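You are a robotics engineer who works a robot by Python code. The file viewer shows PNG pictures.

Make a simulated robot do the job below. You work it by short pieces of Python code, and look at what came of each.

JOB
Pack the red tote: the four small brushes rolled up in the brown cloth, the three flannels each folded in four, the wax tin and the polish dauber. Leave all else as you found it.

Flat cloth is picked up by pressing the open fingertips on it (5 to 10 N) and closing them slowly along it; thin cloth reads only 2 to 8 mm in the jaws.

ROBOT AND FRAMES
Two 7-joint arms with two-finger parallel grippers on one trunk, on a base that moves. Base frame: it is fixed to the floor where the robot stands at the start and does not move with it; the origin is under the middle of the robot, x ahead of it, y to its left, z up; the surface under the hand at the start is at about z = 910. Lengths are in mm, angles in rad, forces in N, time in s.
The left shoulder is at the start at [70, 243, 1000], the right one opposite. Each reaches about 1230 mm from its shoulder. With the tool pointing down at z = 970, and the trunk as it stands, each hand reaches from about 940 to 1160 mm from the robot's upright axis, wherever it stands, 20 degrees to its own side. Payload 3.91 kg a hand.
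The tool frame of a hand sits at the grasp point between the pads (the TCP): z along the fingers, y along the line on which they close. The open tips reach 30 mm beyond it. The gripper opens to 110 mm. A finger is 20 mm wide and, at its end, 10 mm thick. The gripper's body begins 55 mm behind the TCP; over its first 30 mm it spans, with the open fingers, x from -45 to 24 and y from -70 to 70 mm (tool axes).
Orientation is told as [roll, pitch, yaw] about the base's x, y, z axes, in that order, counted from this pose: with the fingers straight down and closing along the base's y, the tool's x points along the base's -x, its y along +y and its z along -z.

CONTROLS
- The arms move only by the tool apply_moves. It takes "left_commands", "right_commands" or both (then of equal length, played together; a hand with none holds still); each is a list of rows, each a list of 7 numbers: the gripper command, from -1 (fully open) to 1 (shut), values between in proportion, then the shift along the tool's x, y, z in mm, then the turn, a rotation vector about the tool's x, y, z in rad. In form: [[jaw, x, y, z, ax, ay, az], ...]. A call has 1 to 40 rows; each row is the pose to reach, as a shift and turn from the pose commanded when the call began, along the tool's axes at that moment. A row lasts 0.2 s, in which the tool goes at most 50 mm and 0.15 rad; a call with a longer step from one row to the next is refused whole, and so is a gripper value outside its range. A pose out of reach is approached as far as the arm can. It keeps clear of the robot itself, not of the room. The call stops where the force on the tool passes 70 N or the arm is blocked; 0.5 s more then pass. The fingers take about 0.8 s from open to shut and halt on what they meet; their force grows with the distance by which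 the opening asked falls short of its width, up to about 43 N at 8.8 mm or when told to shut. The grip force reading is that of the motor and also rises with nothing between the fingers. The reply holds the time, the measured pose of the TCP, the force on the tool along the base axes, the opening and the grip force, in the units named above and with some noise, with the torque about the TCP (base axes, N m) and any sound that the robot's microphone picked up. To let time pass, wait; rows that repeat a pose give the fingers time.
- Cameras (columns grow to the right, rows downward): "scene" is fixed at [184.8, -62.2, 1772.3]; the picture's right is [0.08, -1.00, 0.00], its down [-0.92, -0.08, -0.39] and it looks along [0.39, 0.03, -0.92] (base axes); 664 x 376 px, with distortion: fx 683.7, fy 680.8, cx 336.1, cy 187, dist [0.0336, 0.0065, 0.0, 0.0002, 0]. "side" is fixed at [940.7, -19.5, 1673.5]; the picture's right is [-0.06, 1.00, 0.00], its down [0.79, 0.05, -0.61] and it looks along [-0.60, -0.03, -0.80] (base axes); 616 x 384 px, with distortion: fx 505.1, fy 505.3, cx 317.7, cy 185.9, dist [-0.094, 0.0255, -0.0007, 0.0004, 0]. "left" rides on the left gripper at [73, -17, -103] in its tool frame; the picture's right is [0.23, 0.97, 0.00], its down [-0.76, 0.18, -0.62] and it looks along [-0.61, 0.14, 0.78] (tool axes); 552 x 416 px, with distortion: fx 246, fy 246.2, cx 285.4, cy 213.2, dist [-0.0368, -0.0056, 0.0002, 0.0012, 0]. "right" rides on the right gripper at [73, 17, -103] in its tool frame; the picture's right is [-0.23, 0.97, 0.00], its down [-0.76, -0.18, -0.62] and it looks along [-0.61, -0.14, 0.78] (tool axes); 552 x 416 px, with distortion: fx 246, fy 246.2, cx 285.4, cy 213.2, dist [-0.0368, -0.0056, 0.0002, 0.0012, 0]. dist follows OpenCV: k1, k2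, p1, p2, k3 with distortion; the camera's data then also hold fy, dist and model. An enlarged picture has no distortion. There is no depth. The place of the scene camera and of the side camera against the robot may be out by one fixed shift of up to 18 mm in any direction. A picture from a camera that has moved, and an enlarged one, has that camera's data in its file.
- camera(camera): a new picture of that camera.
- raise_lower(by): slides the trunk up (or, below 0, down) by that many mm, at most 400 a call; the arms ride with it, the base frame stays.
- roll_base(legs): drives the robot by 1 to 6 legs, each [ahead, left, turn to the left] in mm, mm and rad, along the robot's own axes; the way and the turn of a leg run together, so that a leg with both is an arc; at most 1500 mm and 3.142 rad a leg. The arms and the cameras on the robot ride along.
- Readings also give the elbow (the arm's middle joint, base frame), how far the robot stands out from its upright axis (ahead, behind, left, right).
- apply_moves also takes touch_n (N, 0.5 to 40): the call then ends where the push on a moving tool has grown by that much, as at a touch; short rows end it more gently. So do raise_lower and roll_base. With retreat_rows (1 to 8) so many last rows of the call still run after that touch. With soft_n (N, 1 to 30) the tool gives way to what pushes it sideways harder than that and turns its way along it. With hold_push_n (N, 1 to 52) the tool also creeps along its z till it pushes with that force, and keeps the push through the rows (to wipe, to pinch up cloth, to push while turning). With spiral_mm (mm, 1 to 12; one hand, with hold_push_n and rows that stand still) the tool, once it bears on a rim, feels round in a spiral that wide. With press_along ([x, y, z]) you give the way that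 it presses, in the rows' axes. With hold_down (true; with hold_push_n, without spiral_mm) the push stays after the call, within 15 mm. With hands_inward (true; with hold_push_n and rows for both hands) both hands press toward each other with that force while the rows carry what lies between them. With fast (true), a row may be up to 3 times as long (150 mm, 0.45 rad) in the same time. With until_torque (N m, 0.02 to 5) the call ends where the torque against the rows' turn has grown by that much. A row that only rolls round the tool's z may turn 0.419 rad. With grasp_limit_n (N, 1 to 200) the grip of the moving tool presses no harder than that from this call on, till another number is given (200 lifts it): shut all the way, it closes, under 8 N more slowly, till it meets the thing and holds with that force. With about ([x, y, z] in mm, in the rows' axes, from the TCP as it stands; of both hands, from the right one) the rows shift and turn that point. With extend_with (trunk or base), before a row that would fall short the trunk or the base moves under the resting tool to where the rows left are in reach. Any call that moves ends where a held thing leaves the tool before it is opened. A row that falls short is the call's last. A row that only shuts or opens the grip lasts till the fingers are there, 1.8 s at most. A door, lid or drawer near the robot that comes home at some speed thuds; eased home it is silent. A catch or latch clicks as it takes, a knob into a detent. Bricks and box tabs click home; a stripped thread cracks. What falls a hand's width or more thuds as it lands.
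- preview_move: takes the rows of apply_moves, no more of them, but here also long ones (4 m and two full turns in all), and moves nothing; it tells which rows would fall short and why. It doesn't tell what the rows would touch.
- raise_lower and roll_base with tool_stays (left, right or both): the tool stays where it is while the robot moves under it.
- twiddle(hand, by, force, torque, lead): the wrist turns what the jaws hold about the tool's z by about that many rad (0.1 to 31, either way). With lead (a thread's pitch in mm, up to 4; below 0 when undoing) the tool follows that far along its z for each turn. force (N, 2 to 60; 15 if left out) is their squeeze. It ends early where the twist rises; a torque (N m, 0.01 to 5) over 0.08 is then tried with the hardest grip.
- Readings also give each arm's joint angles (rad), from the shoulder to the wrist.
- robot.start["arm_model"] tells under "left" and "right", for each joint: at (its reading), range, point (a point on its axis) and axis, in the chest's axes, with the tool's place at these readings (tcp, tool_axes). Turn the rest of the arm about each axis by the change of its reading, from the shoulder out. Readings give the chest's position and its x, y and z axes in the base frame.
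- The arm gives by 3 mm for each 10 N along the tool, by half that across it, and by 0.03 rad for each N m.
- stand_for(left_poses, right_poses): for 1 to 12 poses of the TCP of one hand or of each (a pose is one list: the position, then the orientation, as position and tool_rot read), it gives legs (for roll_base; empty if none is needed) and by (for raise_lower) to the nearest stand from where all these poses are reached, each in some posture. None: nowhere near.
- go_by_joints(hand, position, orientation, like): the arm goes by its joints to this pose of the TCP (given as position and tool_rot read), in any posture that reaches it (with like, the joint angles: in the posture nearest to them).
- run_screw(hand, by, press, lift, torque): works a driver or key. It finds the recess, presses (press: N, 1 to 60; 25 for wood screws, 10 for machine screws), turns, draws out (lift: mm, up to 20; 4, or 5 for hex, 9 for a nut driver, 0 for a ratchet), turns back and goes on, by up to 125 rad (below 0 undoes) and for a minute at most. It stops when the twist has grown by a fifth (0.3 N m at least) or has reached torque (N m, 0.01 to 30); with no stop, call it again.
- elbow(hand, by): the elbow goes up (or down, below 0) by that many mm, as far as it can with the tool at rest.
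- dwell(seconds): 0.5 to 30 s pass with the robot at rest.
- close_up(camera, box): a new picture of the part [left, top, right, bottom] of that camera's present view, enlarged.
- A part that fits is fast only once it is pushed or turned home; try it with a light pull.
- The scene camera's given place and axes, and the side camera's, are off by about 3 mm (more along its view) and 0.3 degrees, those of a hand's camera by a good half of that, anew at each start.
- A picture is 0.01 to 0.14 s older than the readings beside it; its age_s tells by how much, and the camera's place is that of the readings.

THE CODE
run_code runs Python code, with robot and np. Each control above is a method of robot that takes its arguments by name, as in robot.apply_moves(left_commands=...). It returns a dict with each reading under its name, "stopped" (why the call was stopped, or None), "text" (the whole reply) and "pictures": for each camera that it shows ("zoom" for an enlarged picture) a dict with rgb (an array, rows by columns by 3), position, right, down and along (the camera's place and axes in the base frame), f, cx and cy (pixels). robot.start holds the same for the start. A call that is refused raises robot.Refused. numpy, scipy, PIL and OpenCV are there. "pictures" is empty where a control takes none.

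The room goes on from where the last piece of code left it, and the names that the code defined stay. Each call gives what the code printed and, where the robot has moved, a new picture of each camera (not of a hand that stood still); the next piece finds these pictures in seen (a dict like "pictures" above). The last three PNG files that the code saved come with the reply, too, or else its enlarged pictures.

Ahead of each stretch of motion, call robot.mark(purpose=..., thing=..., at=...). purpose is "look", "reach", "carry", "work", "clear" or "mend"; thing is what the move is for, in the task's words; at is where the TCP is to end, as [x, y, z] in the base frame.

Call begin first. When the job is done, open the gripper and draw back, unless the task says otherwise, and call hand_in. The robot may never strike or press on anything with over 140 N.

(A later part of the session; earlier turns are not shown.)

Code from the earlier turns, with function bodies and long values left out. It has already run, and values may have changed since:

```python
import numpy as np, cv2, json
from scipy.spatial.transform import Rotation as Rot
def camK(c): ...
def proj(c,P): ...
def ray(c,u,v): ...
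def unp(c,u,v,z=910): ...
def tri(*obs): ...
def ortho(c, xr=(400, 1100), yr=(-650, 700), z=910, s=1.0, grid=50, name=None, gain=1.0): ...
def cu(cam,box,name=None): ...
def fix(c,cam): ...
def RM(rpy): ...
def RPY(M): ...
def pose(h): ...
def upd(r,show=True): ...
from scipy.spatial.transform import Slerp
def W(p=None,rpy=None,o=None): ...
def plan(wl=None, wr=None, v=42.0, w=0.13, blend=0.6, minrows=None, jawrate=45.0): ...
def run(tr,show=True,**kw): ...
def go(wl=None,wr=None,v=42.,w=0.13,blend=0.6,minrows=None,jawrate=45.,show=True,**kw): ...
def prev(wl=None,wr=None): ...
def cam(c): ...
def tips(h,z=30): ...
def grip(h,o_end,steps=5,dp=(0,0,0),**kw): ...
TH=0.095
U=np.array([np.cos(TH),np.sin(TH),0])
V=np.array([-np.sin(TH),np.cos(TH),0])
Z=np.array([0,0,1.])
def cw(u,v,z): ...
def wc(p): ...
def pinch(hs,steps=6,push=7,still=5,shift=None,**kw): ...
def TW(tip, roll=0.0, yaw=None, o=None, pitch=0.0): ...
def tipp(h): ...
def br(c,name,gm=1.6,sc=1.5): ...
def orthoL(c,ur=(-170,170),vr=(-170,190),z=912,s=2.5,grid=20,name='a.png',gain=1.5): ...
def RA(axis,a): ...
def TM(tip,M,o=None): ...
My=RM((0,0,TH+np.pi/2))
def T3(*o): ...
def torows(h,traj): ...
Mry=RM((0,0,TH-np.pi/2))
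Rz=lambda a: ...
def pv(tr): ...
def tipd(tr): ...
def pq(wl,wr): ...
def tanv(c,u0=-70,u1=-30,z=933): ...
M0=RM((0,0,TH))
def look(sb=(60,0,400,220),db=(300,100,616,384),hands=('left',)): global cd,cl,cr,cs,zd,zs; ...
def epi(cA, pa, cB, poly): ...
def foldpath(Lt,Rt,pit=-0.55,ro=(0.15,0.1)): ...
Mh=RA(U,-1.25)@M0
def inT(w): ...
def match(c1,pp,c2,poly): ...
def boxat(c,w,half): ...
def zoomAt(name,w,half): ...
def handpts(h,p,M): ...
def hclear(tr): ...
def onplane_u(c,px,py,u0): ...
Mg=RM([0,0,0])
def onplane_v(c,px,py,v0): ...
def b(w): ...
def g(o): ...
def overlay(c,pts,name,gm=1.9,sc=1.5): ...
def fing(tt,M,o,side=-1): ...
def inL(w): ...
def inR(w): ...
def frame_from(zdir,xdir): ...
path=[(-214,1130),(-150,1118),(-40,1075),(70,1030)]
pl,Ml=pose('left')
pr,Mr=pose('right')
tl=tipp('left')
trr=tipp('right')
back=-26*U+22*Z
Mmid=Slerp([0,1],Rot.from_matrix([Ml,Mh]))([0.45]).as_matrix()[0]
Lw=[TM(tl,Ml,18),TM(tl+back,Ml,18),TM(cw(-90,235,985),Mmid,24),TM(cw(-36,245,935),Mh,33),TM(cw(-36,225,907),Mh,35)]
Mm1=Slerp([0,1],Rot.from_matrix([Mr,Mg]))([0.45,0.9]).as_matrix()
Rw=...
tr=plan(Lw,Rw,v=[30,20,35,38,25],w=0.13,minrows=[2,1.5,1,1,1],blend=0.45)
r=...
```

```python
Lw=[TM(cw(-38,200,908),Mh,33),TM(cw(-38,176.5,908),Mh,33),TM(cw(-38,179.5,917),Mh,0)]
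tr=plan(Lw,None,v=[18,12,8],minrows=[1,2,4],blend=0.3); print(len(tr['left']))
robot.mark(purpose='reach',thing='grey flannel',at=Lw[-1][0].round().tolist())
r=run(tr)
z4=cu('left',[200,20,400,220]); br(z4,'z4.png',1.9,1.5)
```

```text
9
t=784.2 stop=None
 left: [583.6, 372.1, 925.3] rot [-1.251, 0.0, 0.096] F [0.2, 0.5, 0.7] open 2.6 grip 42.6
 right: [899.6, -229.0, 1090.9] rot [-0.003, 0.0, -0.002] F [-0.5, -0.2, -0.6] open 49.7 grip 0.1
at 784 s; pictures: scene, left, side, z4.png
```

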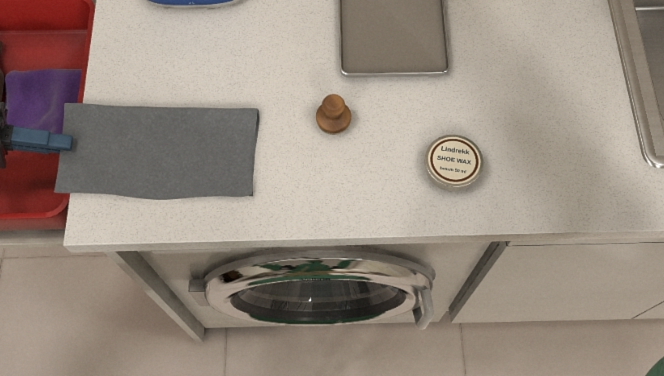

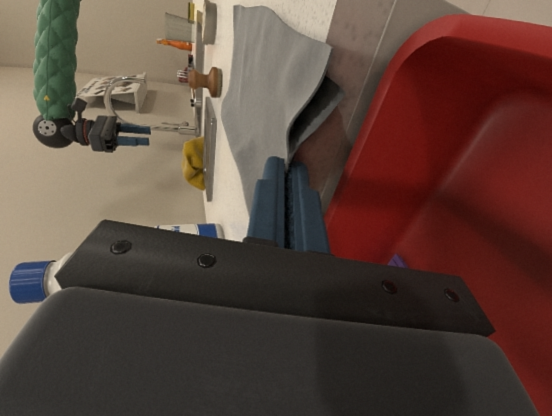

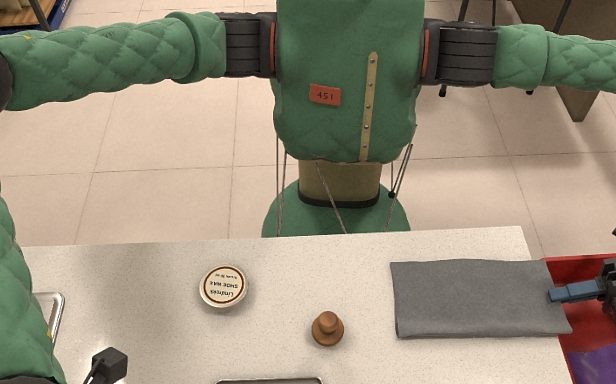

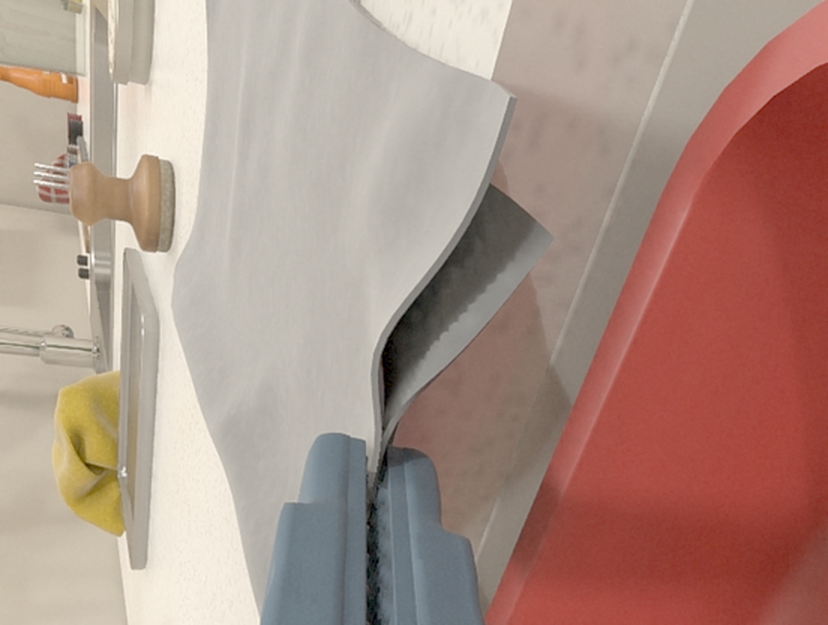

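```python
Lw=[TM(cw(-38,170,985),RA(U,-1.0)@M0,0),TM(cw(-42,140,1090),RA(U,-0.55)@M0,0),TM(cw(-55,135,1170),RA(U,-0.25)@M0,0),
    TM(cw(-100,185,1188),RM([0,0,TH+0.6]),0),TM(cw(-180,268,1170),My,0),TM(cw(-192,283,1095),My,0)]
tr=plan(Lw,None,v=28,w=0.12); print(len(tr['left'])); r=pv(tr)
if 'short' not in r['text']:
    robot.mark(purpose='carry',thing='grey flannel',at=Lw[-1][0].round().tolist())
    r=run(tr); print(r['left_elbow'])
    zd=fix(cu('side',[460,120,616,300]),'side'); cl=cam('left')
    br(zd,'zd.png',1.8,1.2); br(cl,'zl.png',1.8,1.3)
```

```text
29
every row is in reach
t=790.4 stop=None
 left: [422.8, 431.9, 1125.3] rot [-0.004, -0.004, 1.663] F [-0.3, 0.2, 0.0] open 2.6 grip 42.9
 right: [899.6, -229.2, 1090.8] rot [-0.003, 0.0, -0.002] F [-0.5, -0.2, -0.4] open 49.7 grip 0.0
[131.0, 774.0, 1091.0]
at 790 s; pictures: scene, left, side, zd.png, zl.png
```

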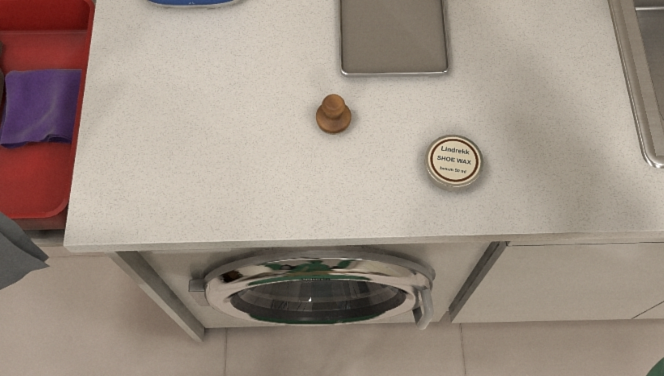

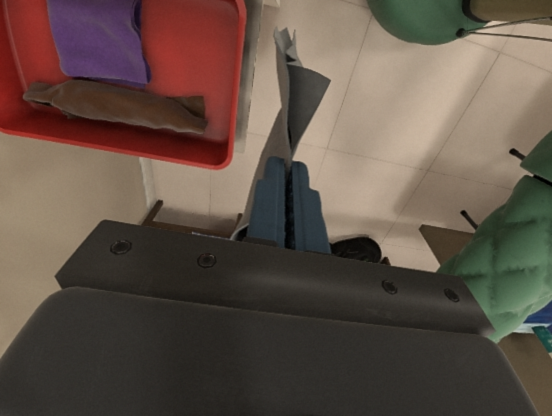

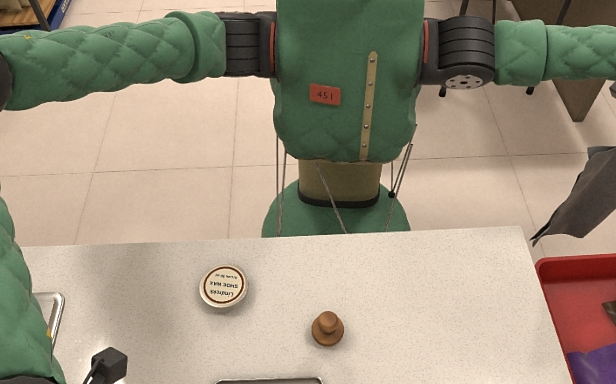

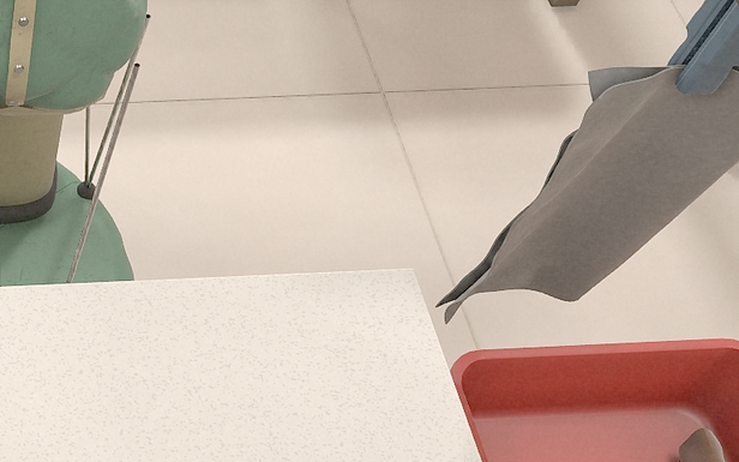

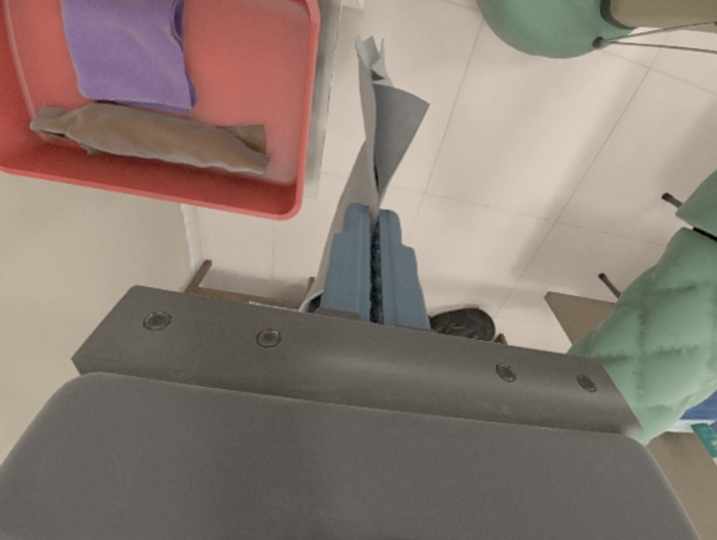

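```python
path=[(-120,1045,0.15),(-50,980,0.3),(20,930,0.4),(70,897,0.45),(102,885,0.4)]
Lw=[TM(cw(u,279,z),RA(V,p)@My,0) for u,z,p in path]
tr=plan(Lw,None,v=[26,26,26,20,12],w=0.12); print(len(tr['left'])); r=pv(tr)
if 'short' not in r['text']:
    robot.mark(purpose='carry',thing='grey flannel',at=Lw[-1][0].round().tolist())
    r=run(tr); print(r['left_elbow'])
    zd=fix(cu('side',[500,240,616,384]),'side'); cl=cam('left'); zs=fix(cu('scene',[0,40,160,240]),'scene')
    br(zd,'zd.png',1.8,1.2); br(cl,'zl.png',1.8,1.5); orthoL(cl,(-140,200),(170,430),808,2,20,'a.png',1.8)
```

```text
19
every row is in reach
t=794.6 stop=None
 left: [727.4, 458.2, 912.0] rot [0.403, 0.003, 1.669] F [-0.2, 0.2, 0.1] open 2.6 grip 42.1
 right: [899.5, -229.0, 1091.0] rot [-0.003, 0.0, -0.002] F [-0.5, -0.2, -0.6] open 49.7 grip 0.1
[345.0, 686.0, 1147.0]
at 795 s; pictures: scene, left, side, zd.png, zl.png, a.png
```

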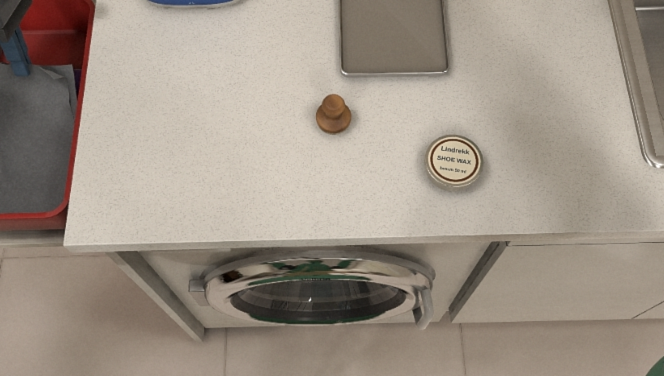

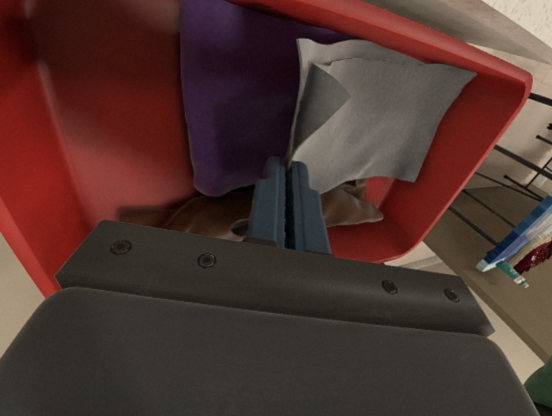

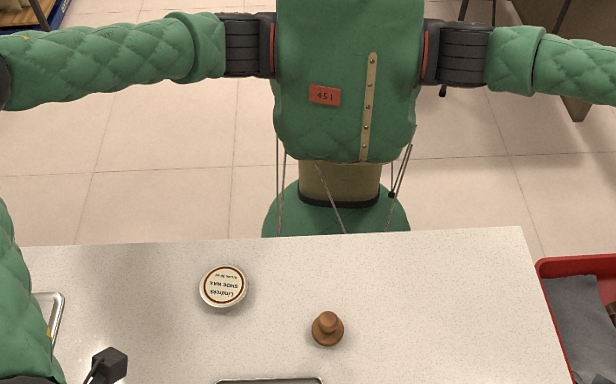

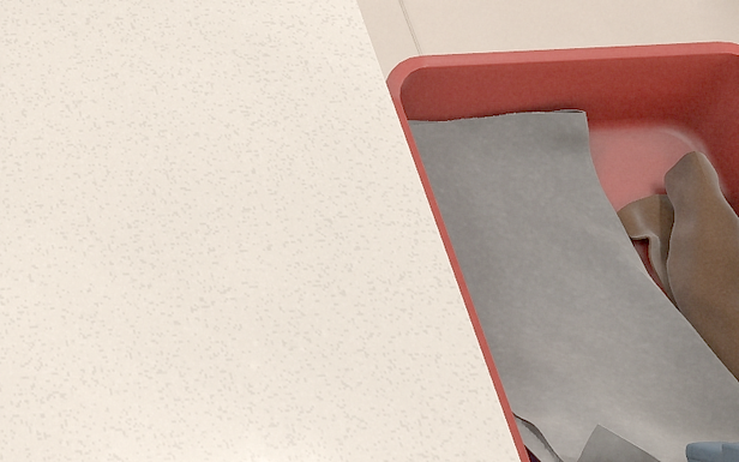

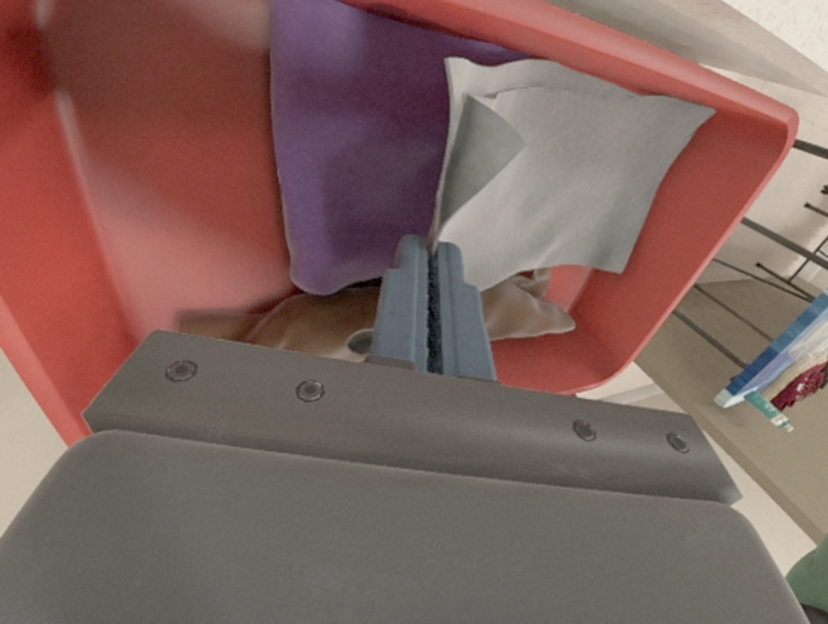

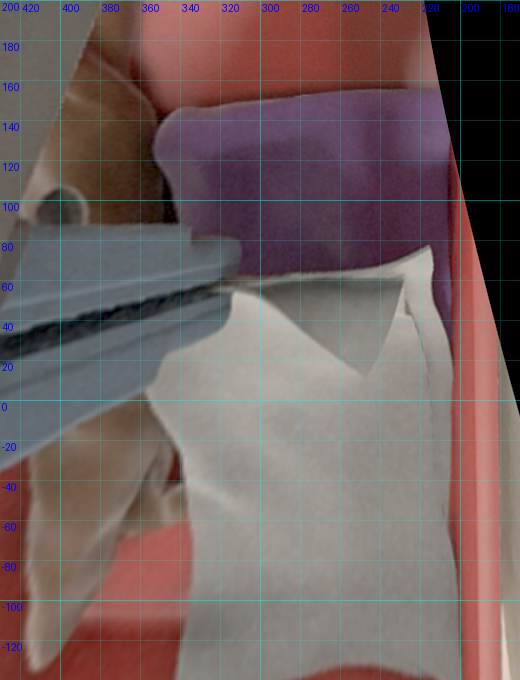

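```python
Lw=[TM(cw(108,280,912),RA(V,0.1)@My,0)]
robot.mark(purpose='carry',thing='grey flannel',at=Lw[-1][0].round().tolist())
r=go(Lw,None,v=10,w=0.09)
zd=fix(cu('side',[500,240,616,384]),'side'); cl=cam('left')
br(zd,'zd.png',1.8,1.2); br(cl,'zl.png',1.8,1.5); orthoL(cl,(-140,200),(170,430),808,2,20,'a.png',1.8)
```

```text
t=796.5 stop=None
 left: [725.2, 458.4, 941.2] rot [0.098, -0.003, 1.667] F [0.2, 0.0, 0.1] open 2.6 grip 43.1
 right: [900.0, -228.9, 1090.5] rot [-0.003, 0.0, -0.002] F [-0.5, -0.3, -0.4] open 49.7 grip 0.0
at 797 s; pictures: scene, left, side, zd.png, zl.png, a.png
```

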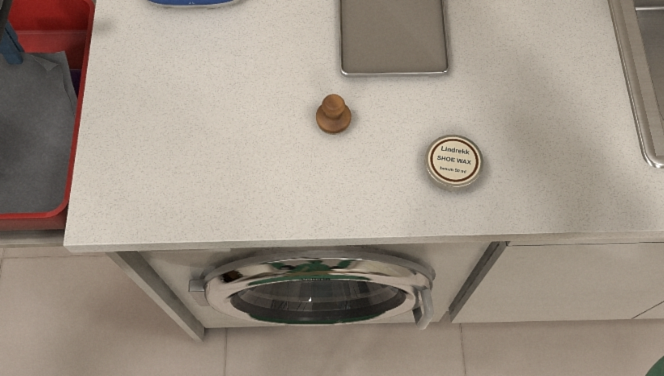

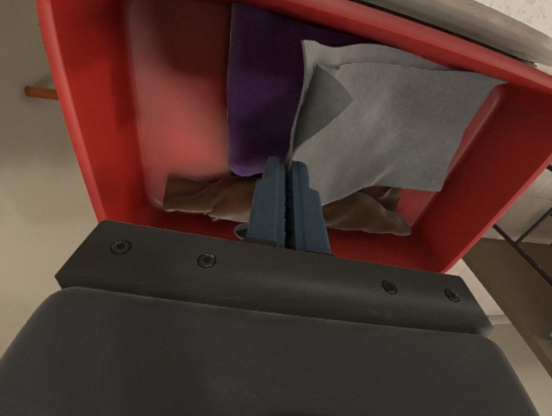

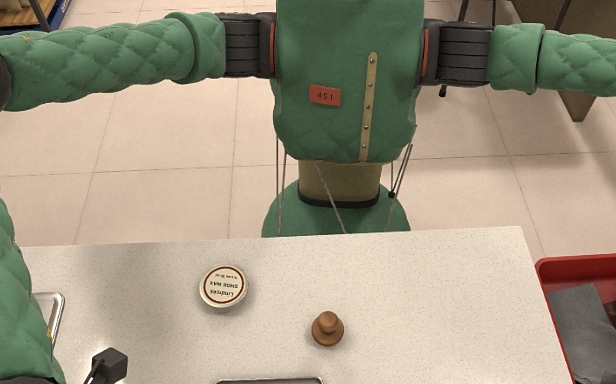

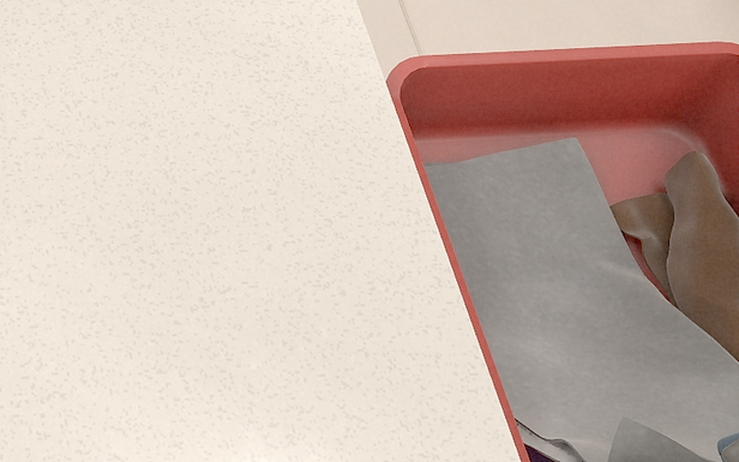

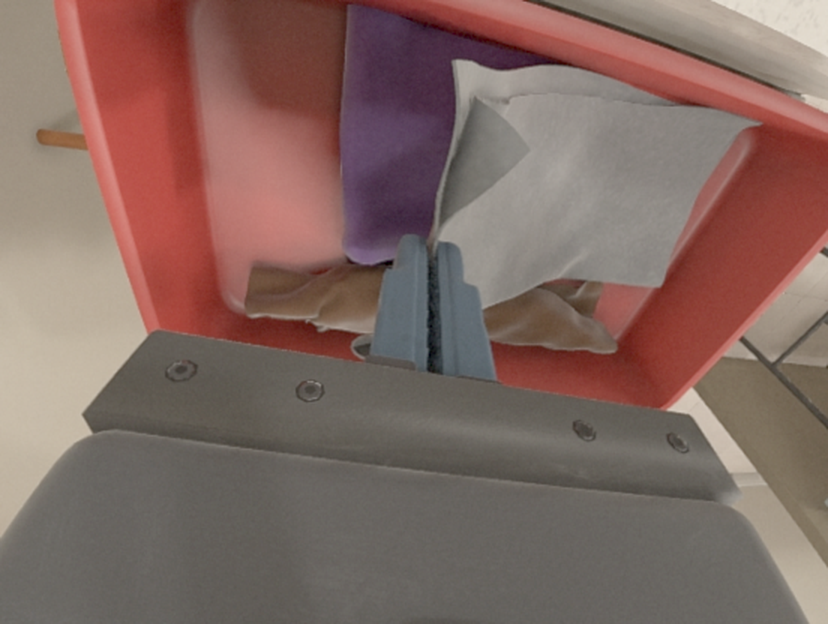

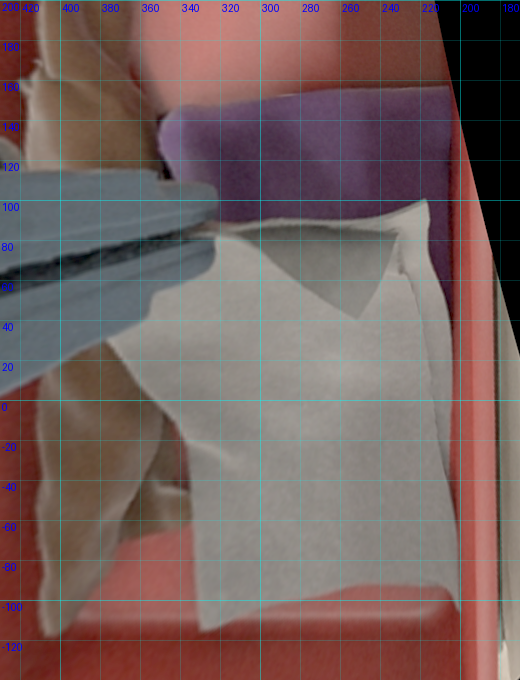

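```python
path=[(35,277,915,-0.15,-0.02),(-35,264,888,-0.3,-0.04),(-72,250,864,-0.3,-0.05)]
Lw=[TM(cw(u,v,z),RA(V,p)@RA(U,ro)@My,0) for u,v,z,p,ro in path]
tr=plan(Lw,None,v=20,w=0.12,blend=0.45); r=pv(tr)
if 'short' not in r['text']:
    robot.mark(purpose='work',thing='grey flannel',at=Lw[-1][0].round().tolist())
    r=run(tr); print(r['left_elbow'])
    zd=fix(cu('side',[520,250,616,350]),'side'); cl=cam('left'); zs=fix(cu('scene',[0,110,130,230]),'scene')
    br(zd,'zd.png',1.8,1.2); br(cl,'zl.png',1.9,1.5); br(zs,'zs.png',1.9,1.2)
```

```text
every row is in reach
t=799.5 stop=None
 left: [535.6, 411.6, 893.1] rot [-0.299, 0.049, 1.653] F [-0.3, 0.5, 0.4] open 2.5 grip 42.5
 right: [899.6, -228.9, 1090.8] rot [-0.003, 0.0, -0.002] F [-0.6, -0.3, -0.6] open 49.7 grip 0.1
[133.0, 780.0, 1030.0]
at 800 s; pictures: scene, left, side, zd.png, zl.png, zs.png
```

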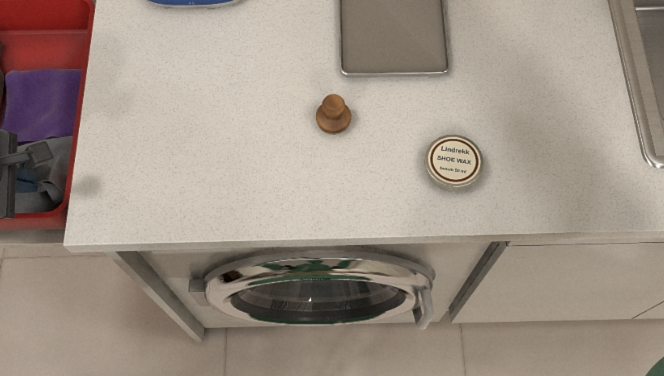

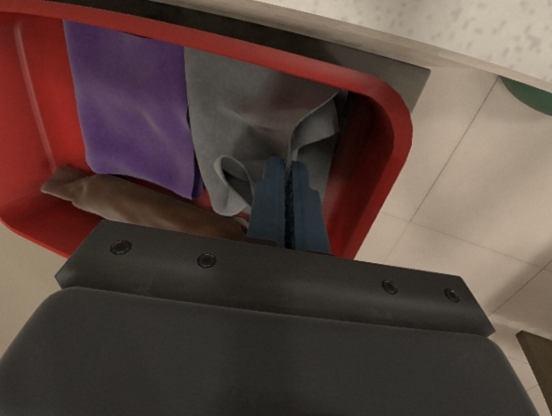

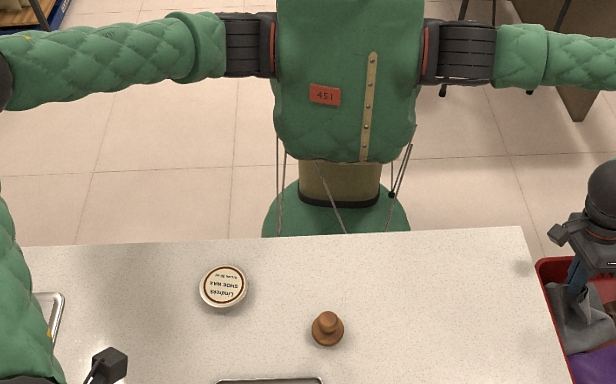

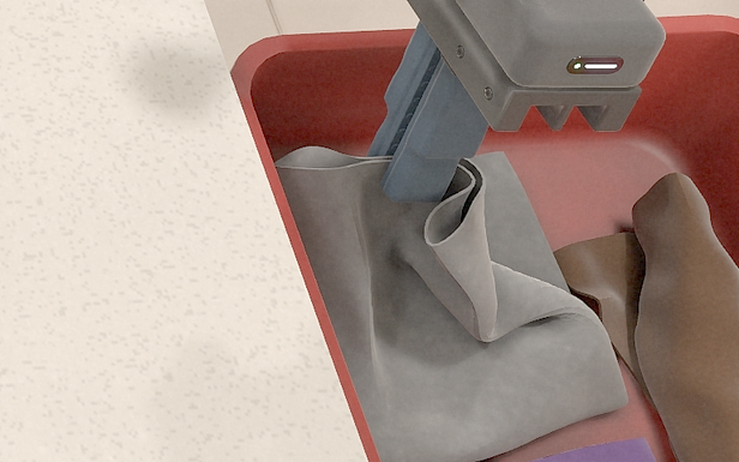

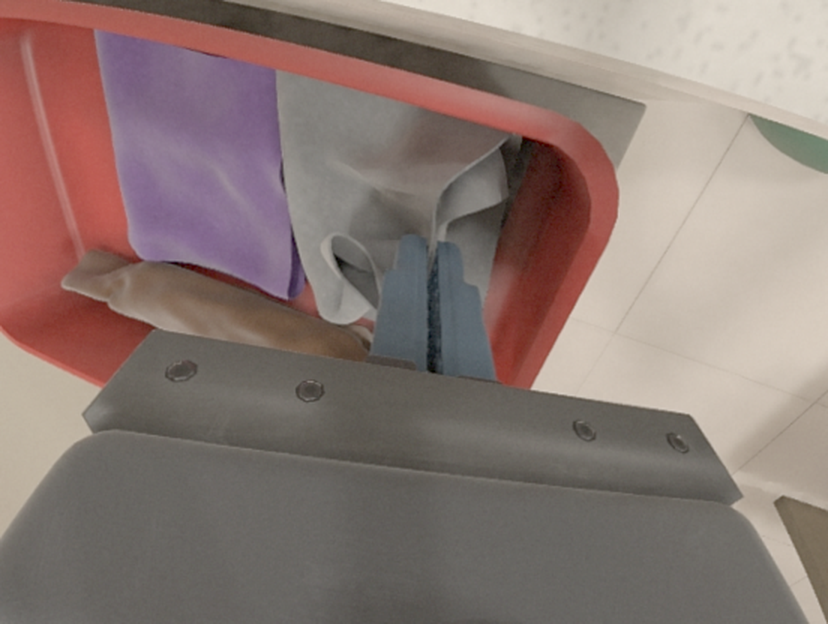

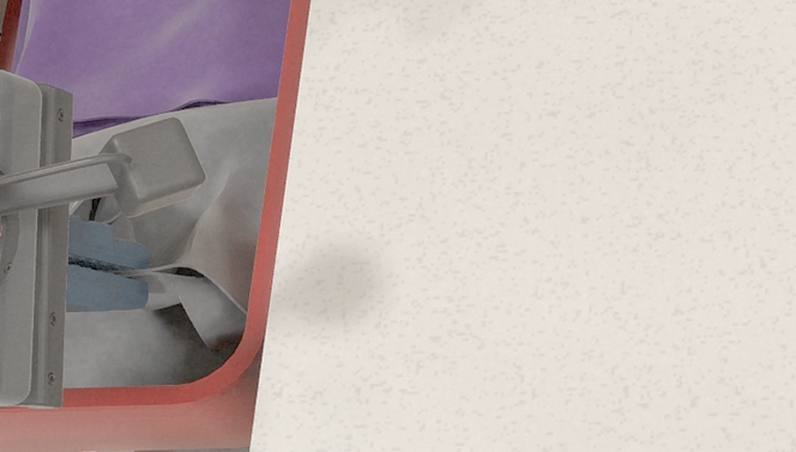

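```python
Lw=[TM(cw(-70,253,864),RA(V,-0.85)@RA(U,-0.08)@My,0)]
tr=plan(Lw,None,v=20,w=0.13,blend=0.4); r=pv(tr)
if 'short' not in r['text']:
    robot.mark(purpose='work',thing='grey flannel',at=Lw[-1][0].round().tolist())
    r=run(tr,touch_n=8); print(r['left_elbow'])
    zd=fix(cu('side',[520,250,616,350]),'side'); cl=cam('left'); zs=fix(cu('scene',[0,110,130,230]),'scene')
    br(zd,'zd.png',1.8,1.2); br(cl,'zl.png',1.9,1.5); br(zs,'zs.png',1.9,1.2)
```

```text
left hand would fall short: row 4, 5, 6 (row 4: joint 4 at its end (1 is at the shoulder); short by 3.0 mm and 0.105 rad; the last pose is in reach with the trunk moved by -200.0 mm; with extend_with the robot looks for a place from which the rows are in reach)
at 800 s; pictures: scene, side
```

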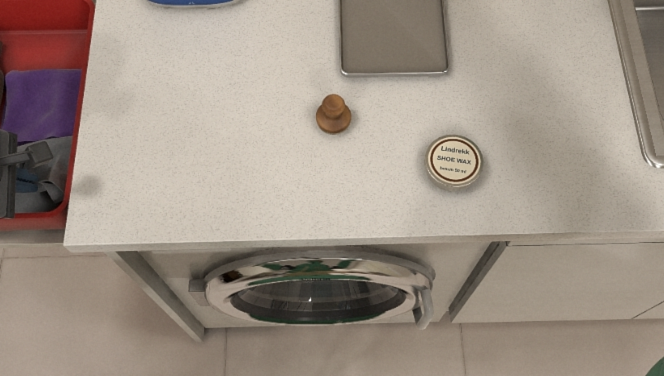

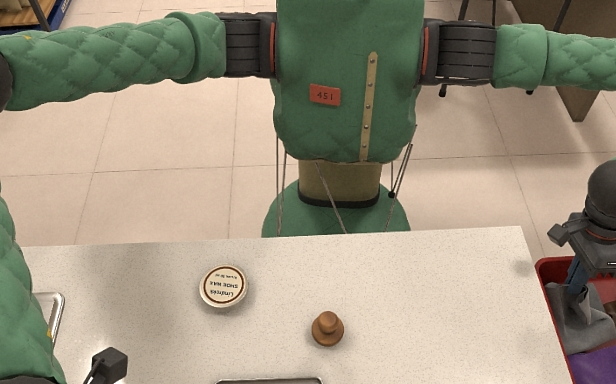

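```python
Lw=[TM(cw(-28,268,888),RA(V,-0.72)@RA(U,-0.15)@My,0)]
tr=plan(Lw,None,v=16,w=0.12,blend=0.4); r=pv(tr)
if 'short' not in r['text']:
    robot.mark(purpose='mend',thing='grey flannel',at=Lw[-1][0].round().tolist())
    r=run(tr); print(r['left_elbow'])
    zd=fix(cu('side',[520,270,616,370]),'side'); cl=cam('left'); zs=fix(cu('scene',[0,100,130,220]),'scene')
    br(zd,'zd.png',1.8,1.2); br(cl,'zl.png',1.9,1.5); br(zs,'zs.png',1.9,1.2)
```

```text
every row is in reach
t=801.1 stop=None
 left: [568.2, 435.3, 910.3] rot [-0.726, 0.11, 1.566] F [-0.1, 0.7, 0.4] open 2.5 grip 42.9
 right: [899.7, -229.0, 1090.8] rot [-0.003, 0.0, -0.002] F [-0.2, -0.1, -0.4] open 49.7 grip 0.1
[70.0, 784.0, 979.0]
at 801 s; pictures: scene, left, side, zd.png, zl.png, zs.png
```

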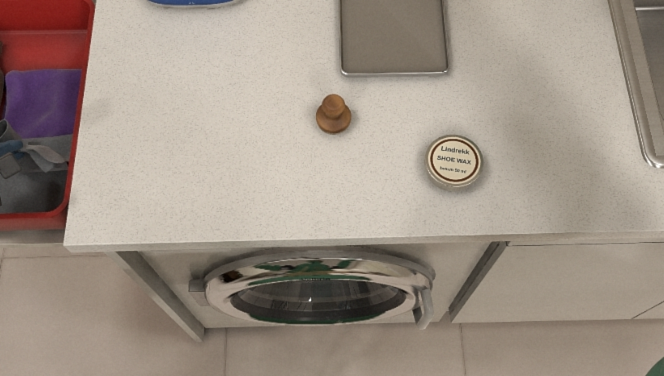

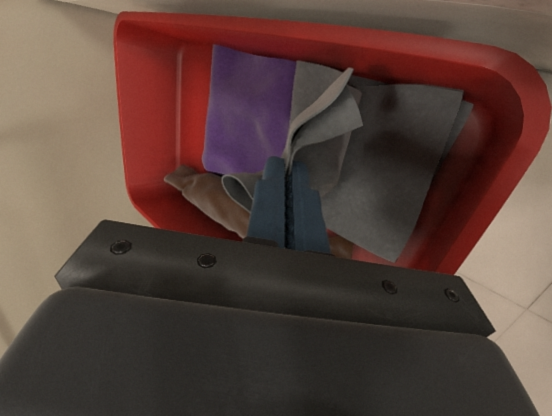

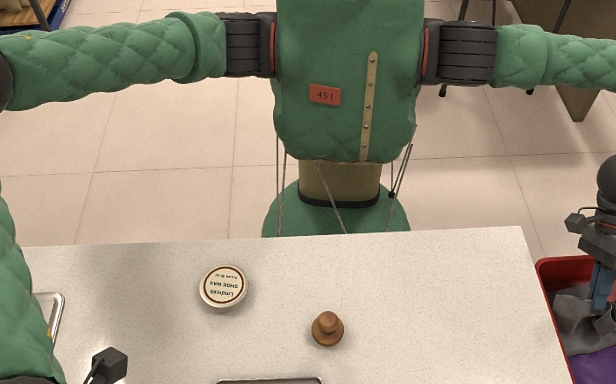

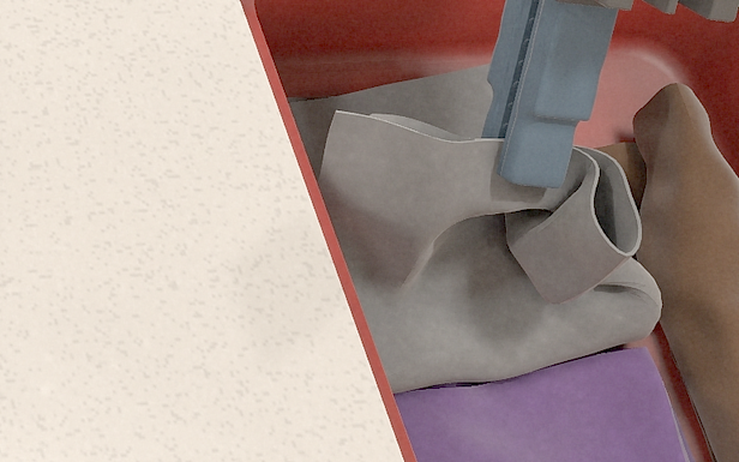

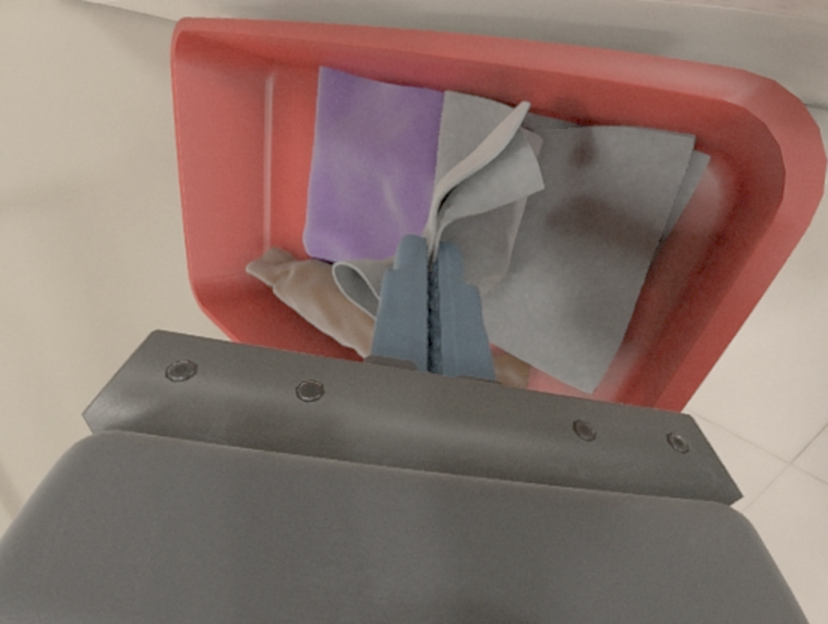

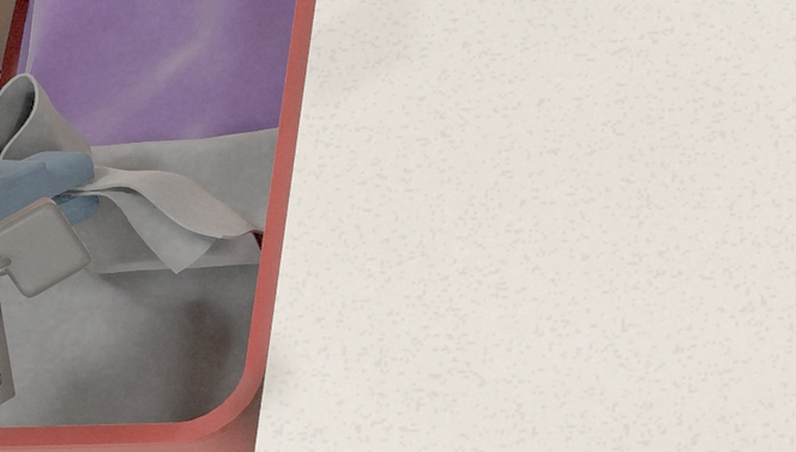

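```python
Lw=[TM(cw(5,277,950),RA(V,-0.8)@RA(U,-0.1)@My,0)]
tr=plan(Lw,None,v=20,w=0.12,blend=0.4); r=pv(tr)
if 'short' not in r['text']:
    robot.mark(purpose='mend',thing='grey flannel',at=Lw[-1][0].round().tolist())
    r=run(tr); print(r['left_elbow'])
    zd=fix(cu('side',[510,250,616,370]),'side'); cl=cam('left'); zs=fix(cu('scene',[0,70,130,220]),'scene')
    br(zd,'zd.png',1.8,1.2); br(cl,'zl.png',1.9,1.5); br(zs,'zs.png',1.9,1.2)
```

```text
every row is in reach
t=802.8 stop=None
 left: [598.3, 447.4, 970.8] rot [-0.798, 0.075, 1.59] F [-0.2, 0.4, 0.3] open 2.5 grip 42.6
 right: [899.7, -228.8, 1090.8] rot [-0.003, 0.0, -0.002] F [-0.5, -0.4, -0.3] open 49.7 grip 0.1
[94.0, 784.0, 1001.0]
at 803 s; pictures: scene, left, side, zd.png, zl.png, zs.png
```

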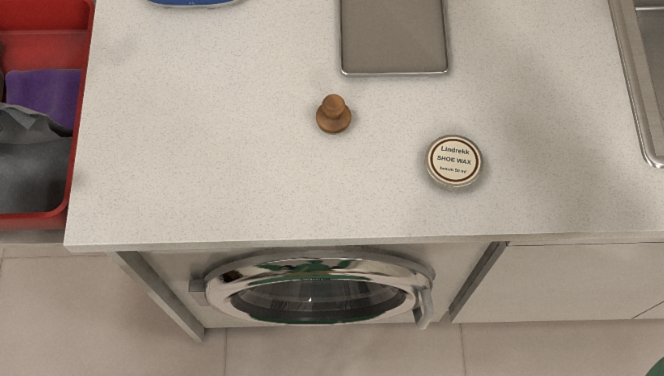

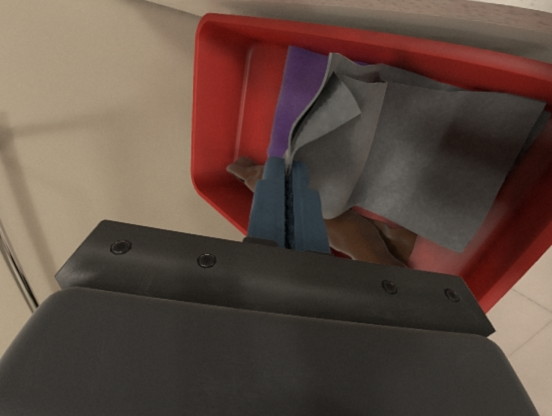

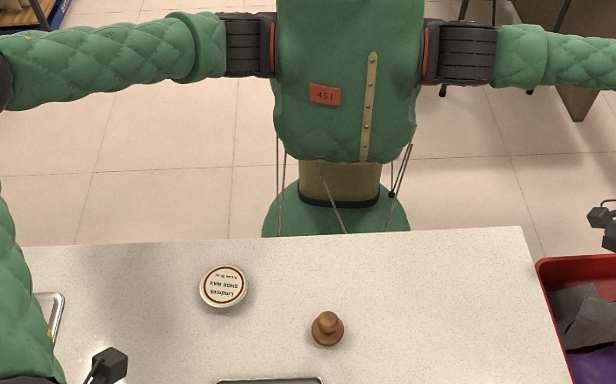

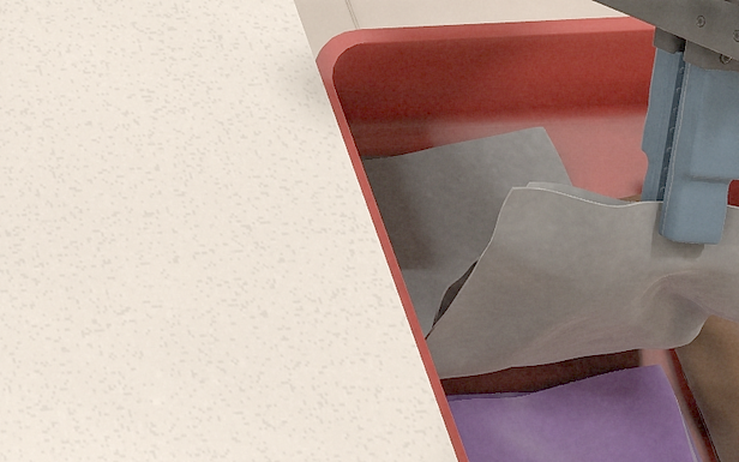

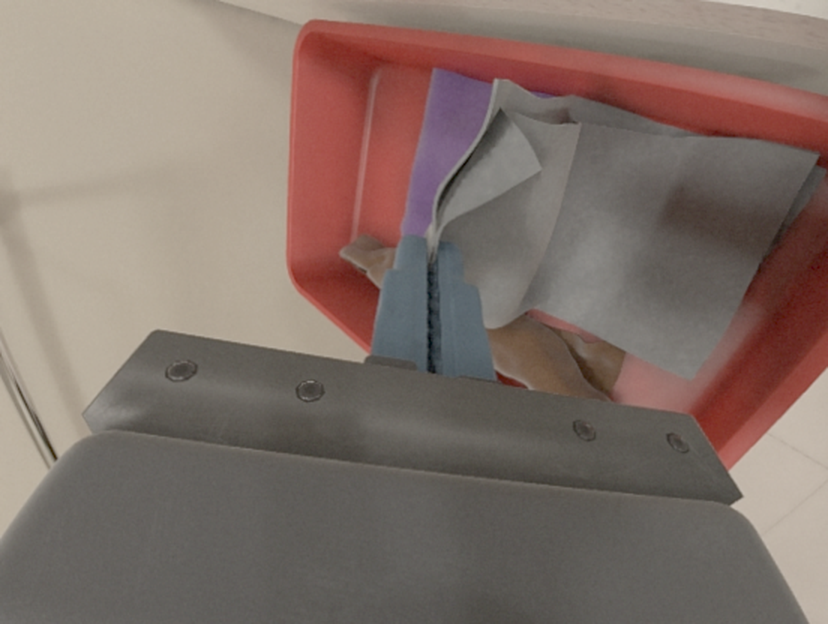

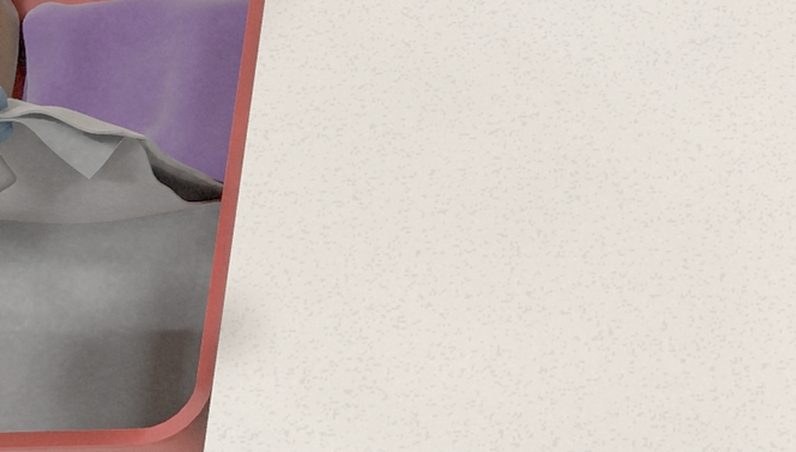

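```python
orthoL(cl,(-140,100),(170,400),810,2.5,20,'a.png',1.8)
print([wc(unp(cl,x/1.5,y/1.5,810)) for x,y in((695,378),(760,258),(820,153))], wc(unp(zd,545/1.2,127/1.2,810)))
print('rim',[wc(unp(zd,x/1.2,y/1.2,878)) for x,y in((400,43),(500,39),(600,35))])
```

```text
[array([-103.7,  326.4,  810. ]), array([-94. , 251.2, 810. ]), array([-90.1, 199.1, 810. ])] [-108.3  332.1  810. ]
rim [array([-123.6,  235.3,  878. ]), array([-123.9,  284.9,  878. ]), array([-124.2,  334.7,  878. ])]
at 803 s; pictures: a.png
```

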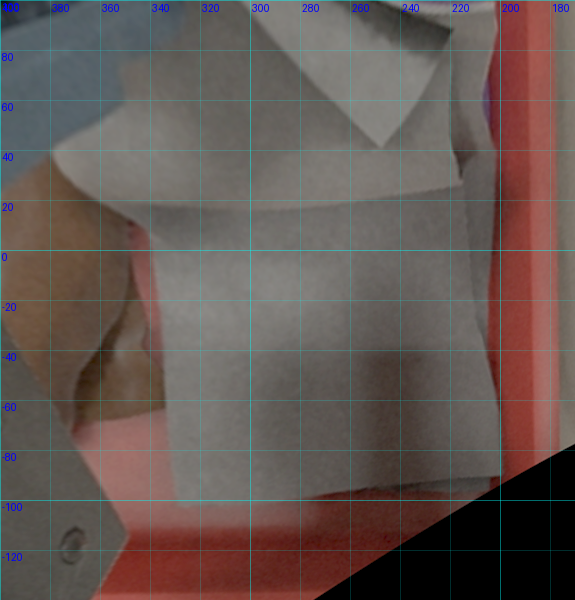

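```python
path=[(-22,274,912,-0.72,-0.1),(-56,260,876,-0.6,-0.1),(-76,251,853,-0.5,-0.08)]
Lw=[TM(cw(u,v,z),RA(V,p)@RA(U,ro)@My,0) for u,v,z,p,ro in path]
tr=plan(Lw,None,v=18,w=0.12,blend=0.45); r=pv(tr)
if 'short' not in r['text']:
    robot.mark(purpose='work',thing='grey flannel',at=Lw[-1][0].round().tolist())
    r=run(tr,touch_n=8); print(r['left_elbow'])
    zd=fix(cu('side',[520,250,616,350]),'side'); cl=cam('left'); zs=fix(cu('scene',[0,110,130,230]),'scene')
    br(zd,'zd.png',1.8,1.2); br(cl,'zl.png',1.9,1.5); br(zs,'zs.png',1.9,1.2)
```

```text
every row is in reach
t=808.4 stop=None
 left: [527.1, 412.0, 879.4] rot [-0.508, 0.066, 1.625] F [0.2, 0.4, -0.2] open 2.5 grip 42.4
 right: [899.7, -228.9, 1090.8] rot [-0.003, 0.0, -0.002] F [-0.5, -0.5, -0.2] open 49.7 grip 0.1
[92.0, 784.0, 994.0]
at 808 s; pictures: scene, left, side, zd.png, zl.png, zs.png
```

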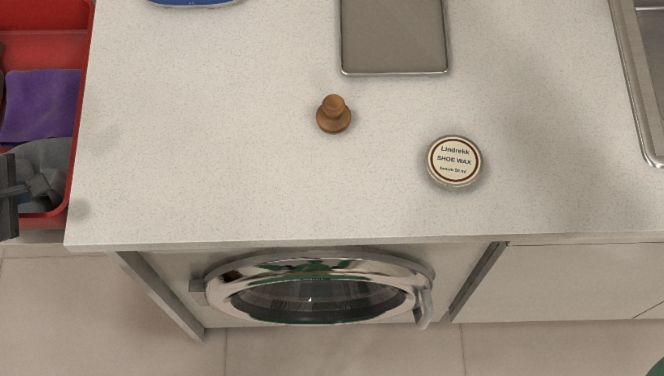

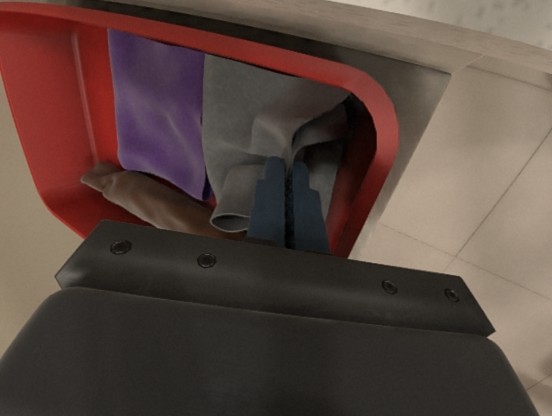

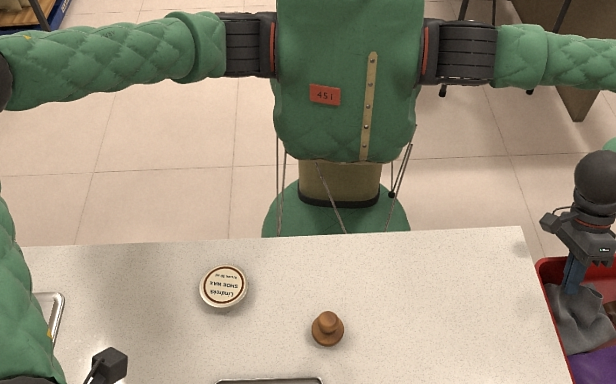

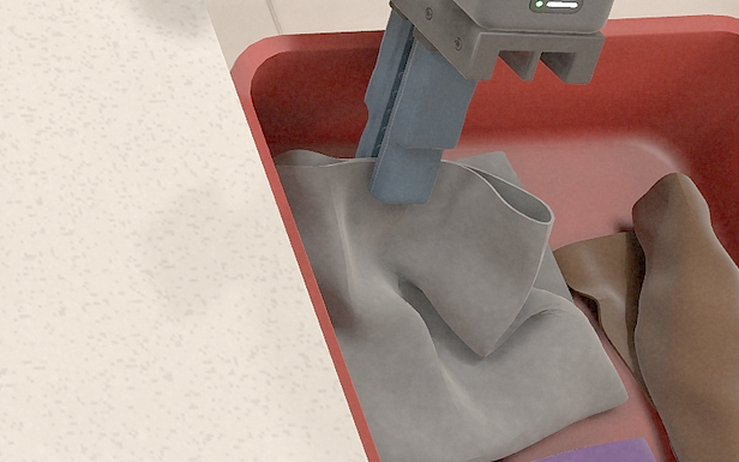

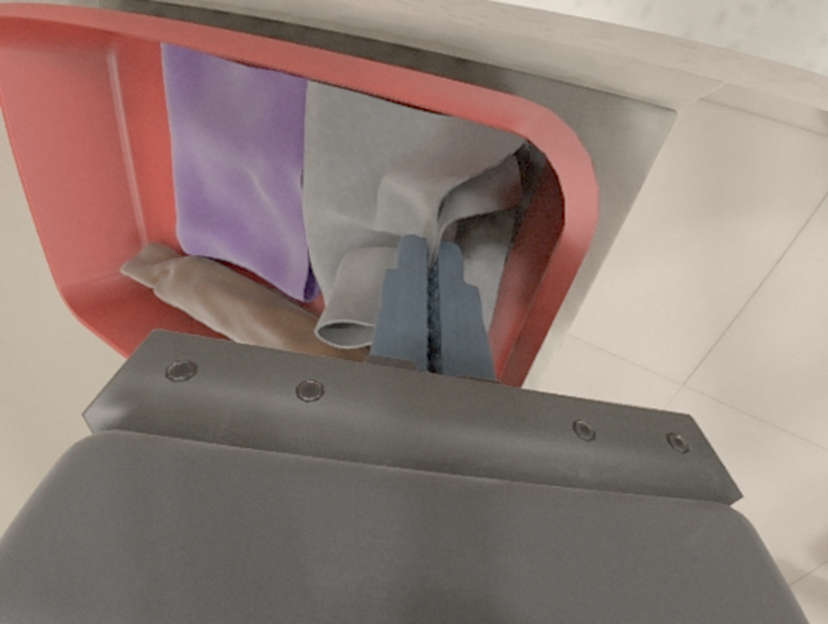

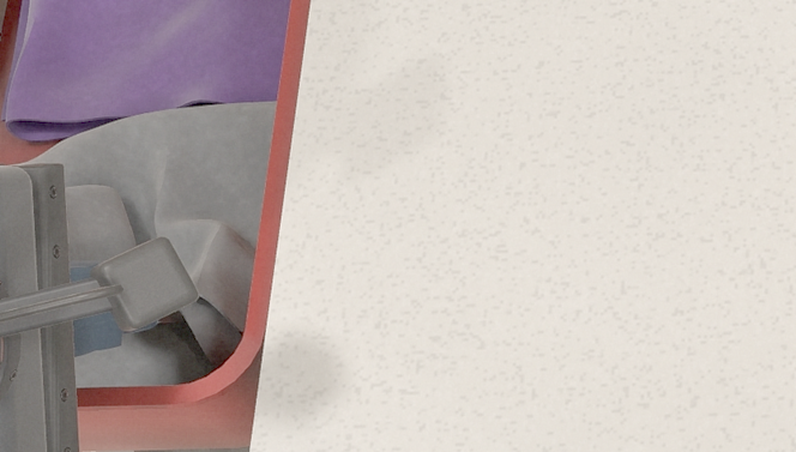

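```python
Lw=[TM(cw(-81,262,843),Rz(0.1)@RA(V,-0.45)@RA(U,-0.05)@My,0),TM(cw(-83,271,827),Rz(0.2)@RA(V,-0.36)@RA(U,-0.03)@My,0)]
robot.mark(purpose='work',thing='grey flannel',at=Lw[-1][0].round().tolist())
r=go(Lw,None,v=10,w=0.08,blend=0.4,touch_n=6)
zd=fix(cu('side',[520,250,616,350]),'side'); cl=cam('left'); zs=fix(cu('scene',[0,110,130,230]),'scene')
br(zd,'zd.png',1.8,1.2); br(cl,'zl.png',1.9,1.5); br(zs,'zs.png',1.9,1.2)
```

```text
t=810.3 stop=None
 left: [521.8, 429.0, 854.8] rot [-0.358, 0.03, 1.854] F [0.0, 0.5, 0.3] open 2.5 grip 43.1
 right: [899.7, -228.8, 1090.8] rot [-0.003, 0.0, -0.002] F [-0.5, -0.4, -0.4] open 49.7 grip 0.1
at 810 s; pictures: scene, left, side, zd.png, zl.png, zs.png
```

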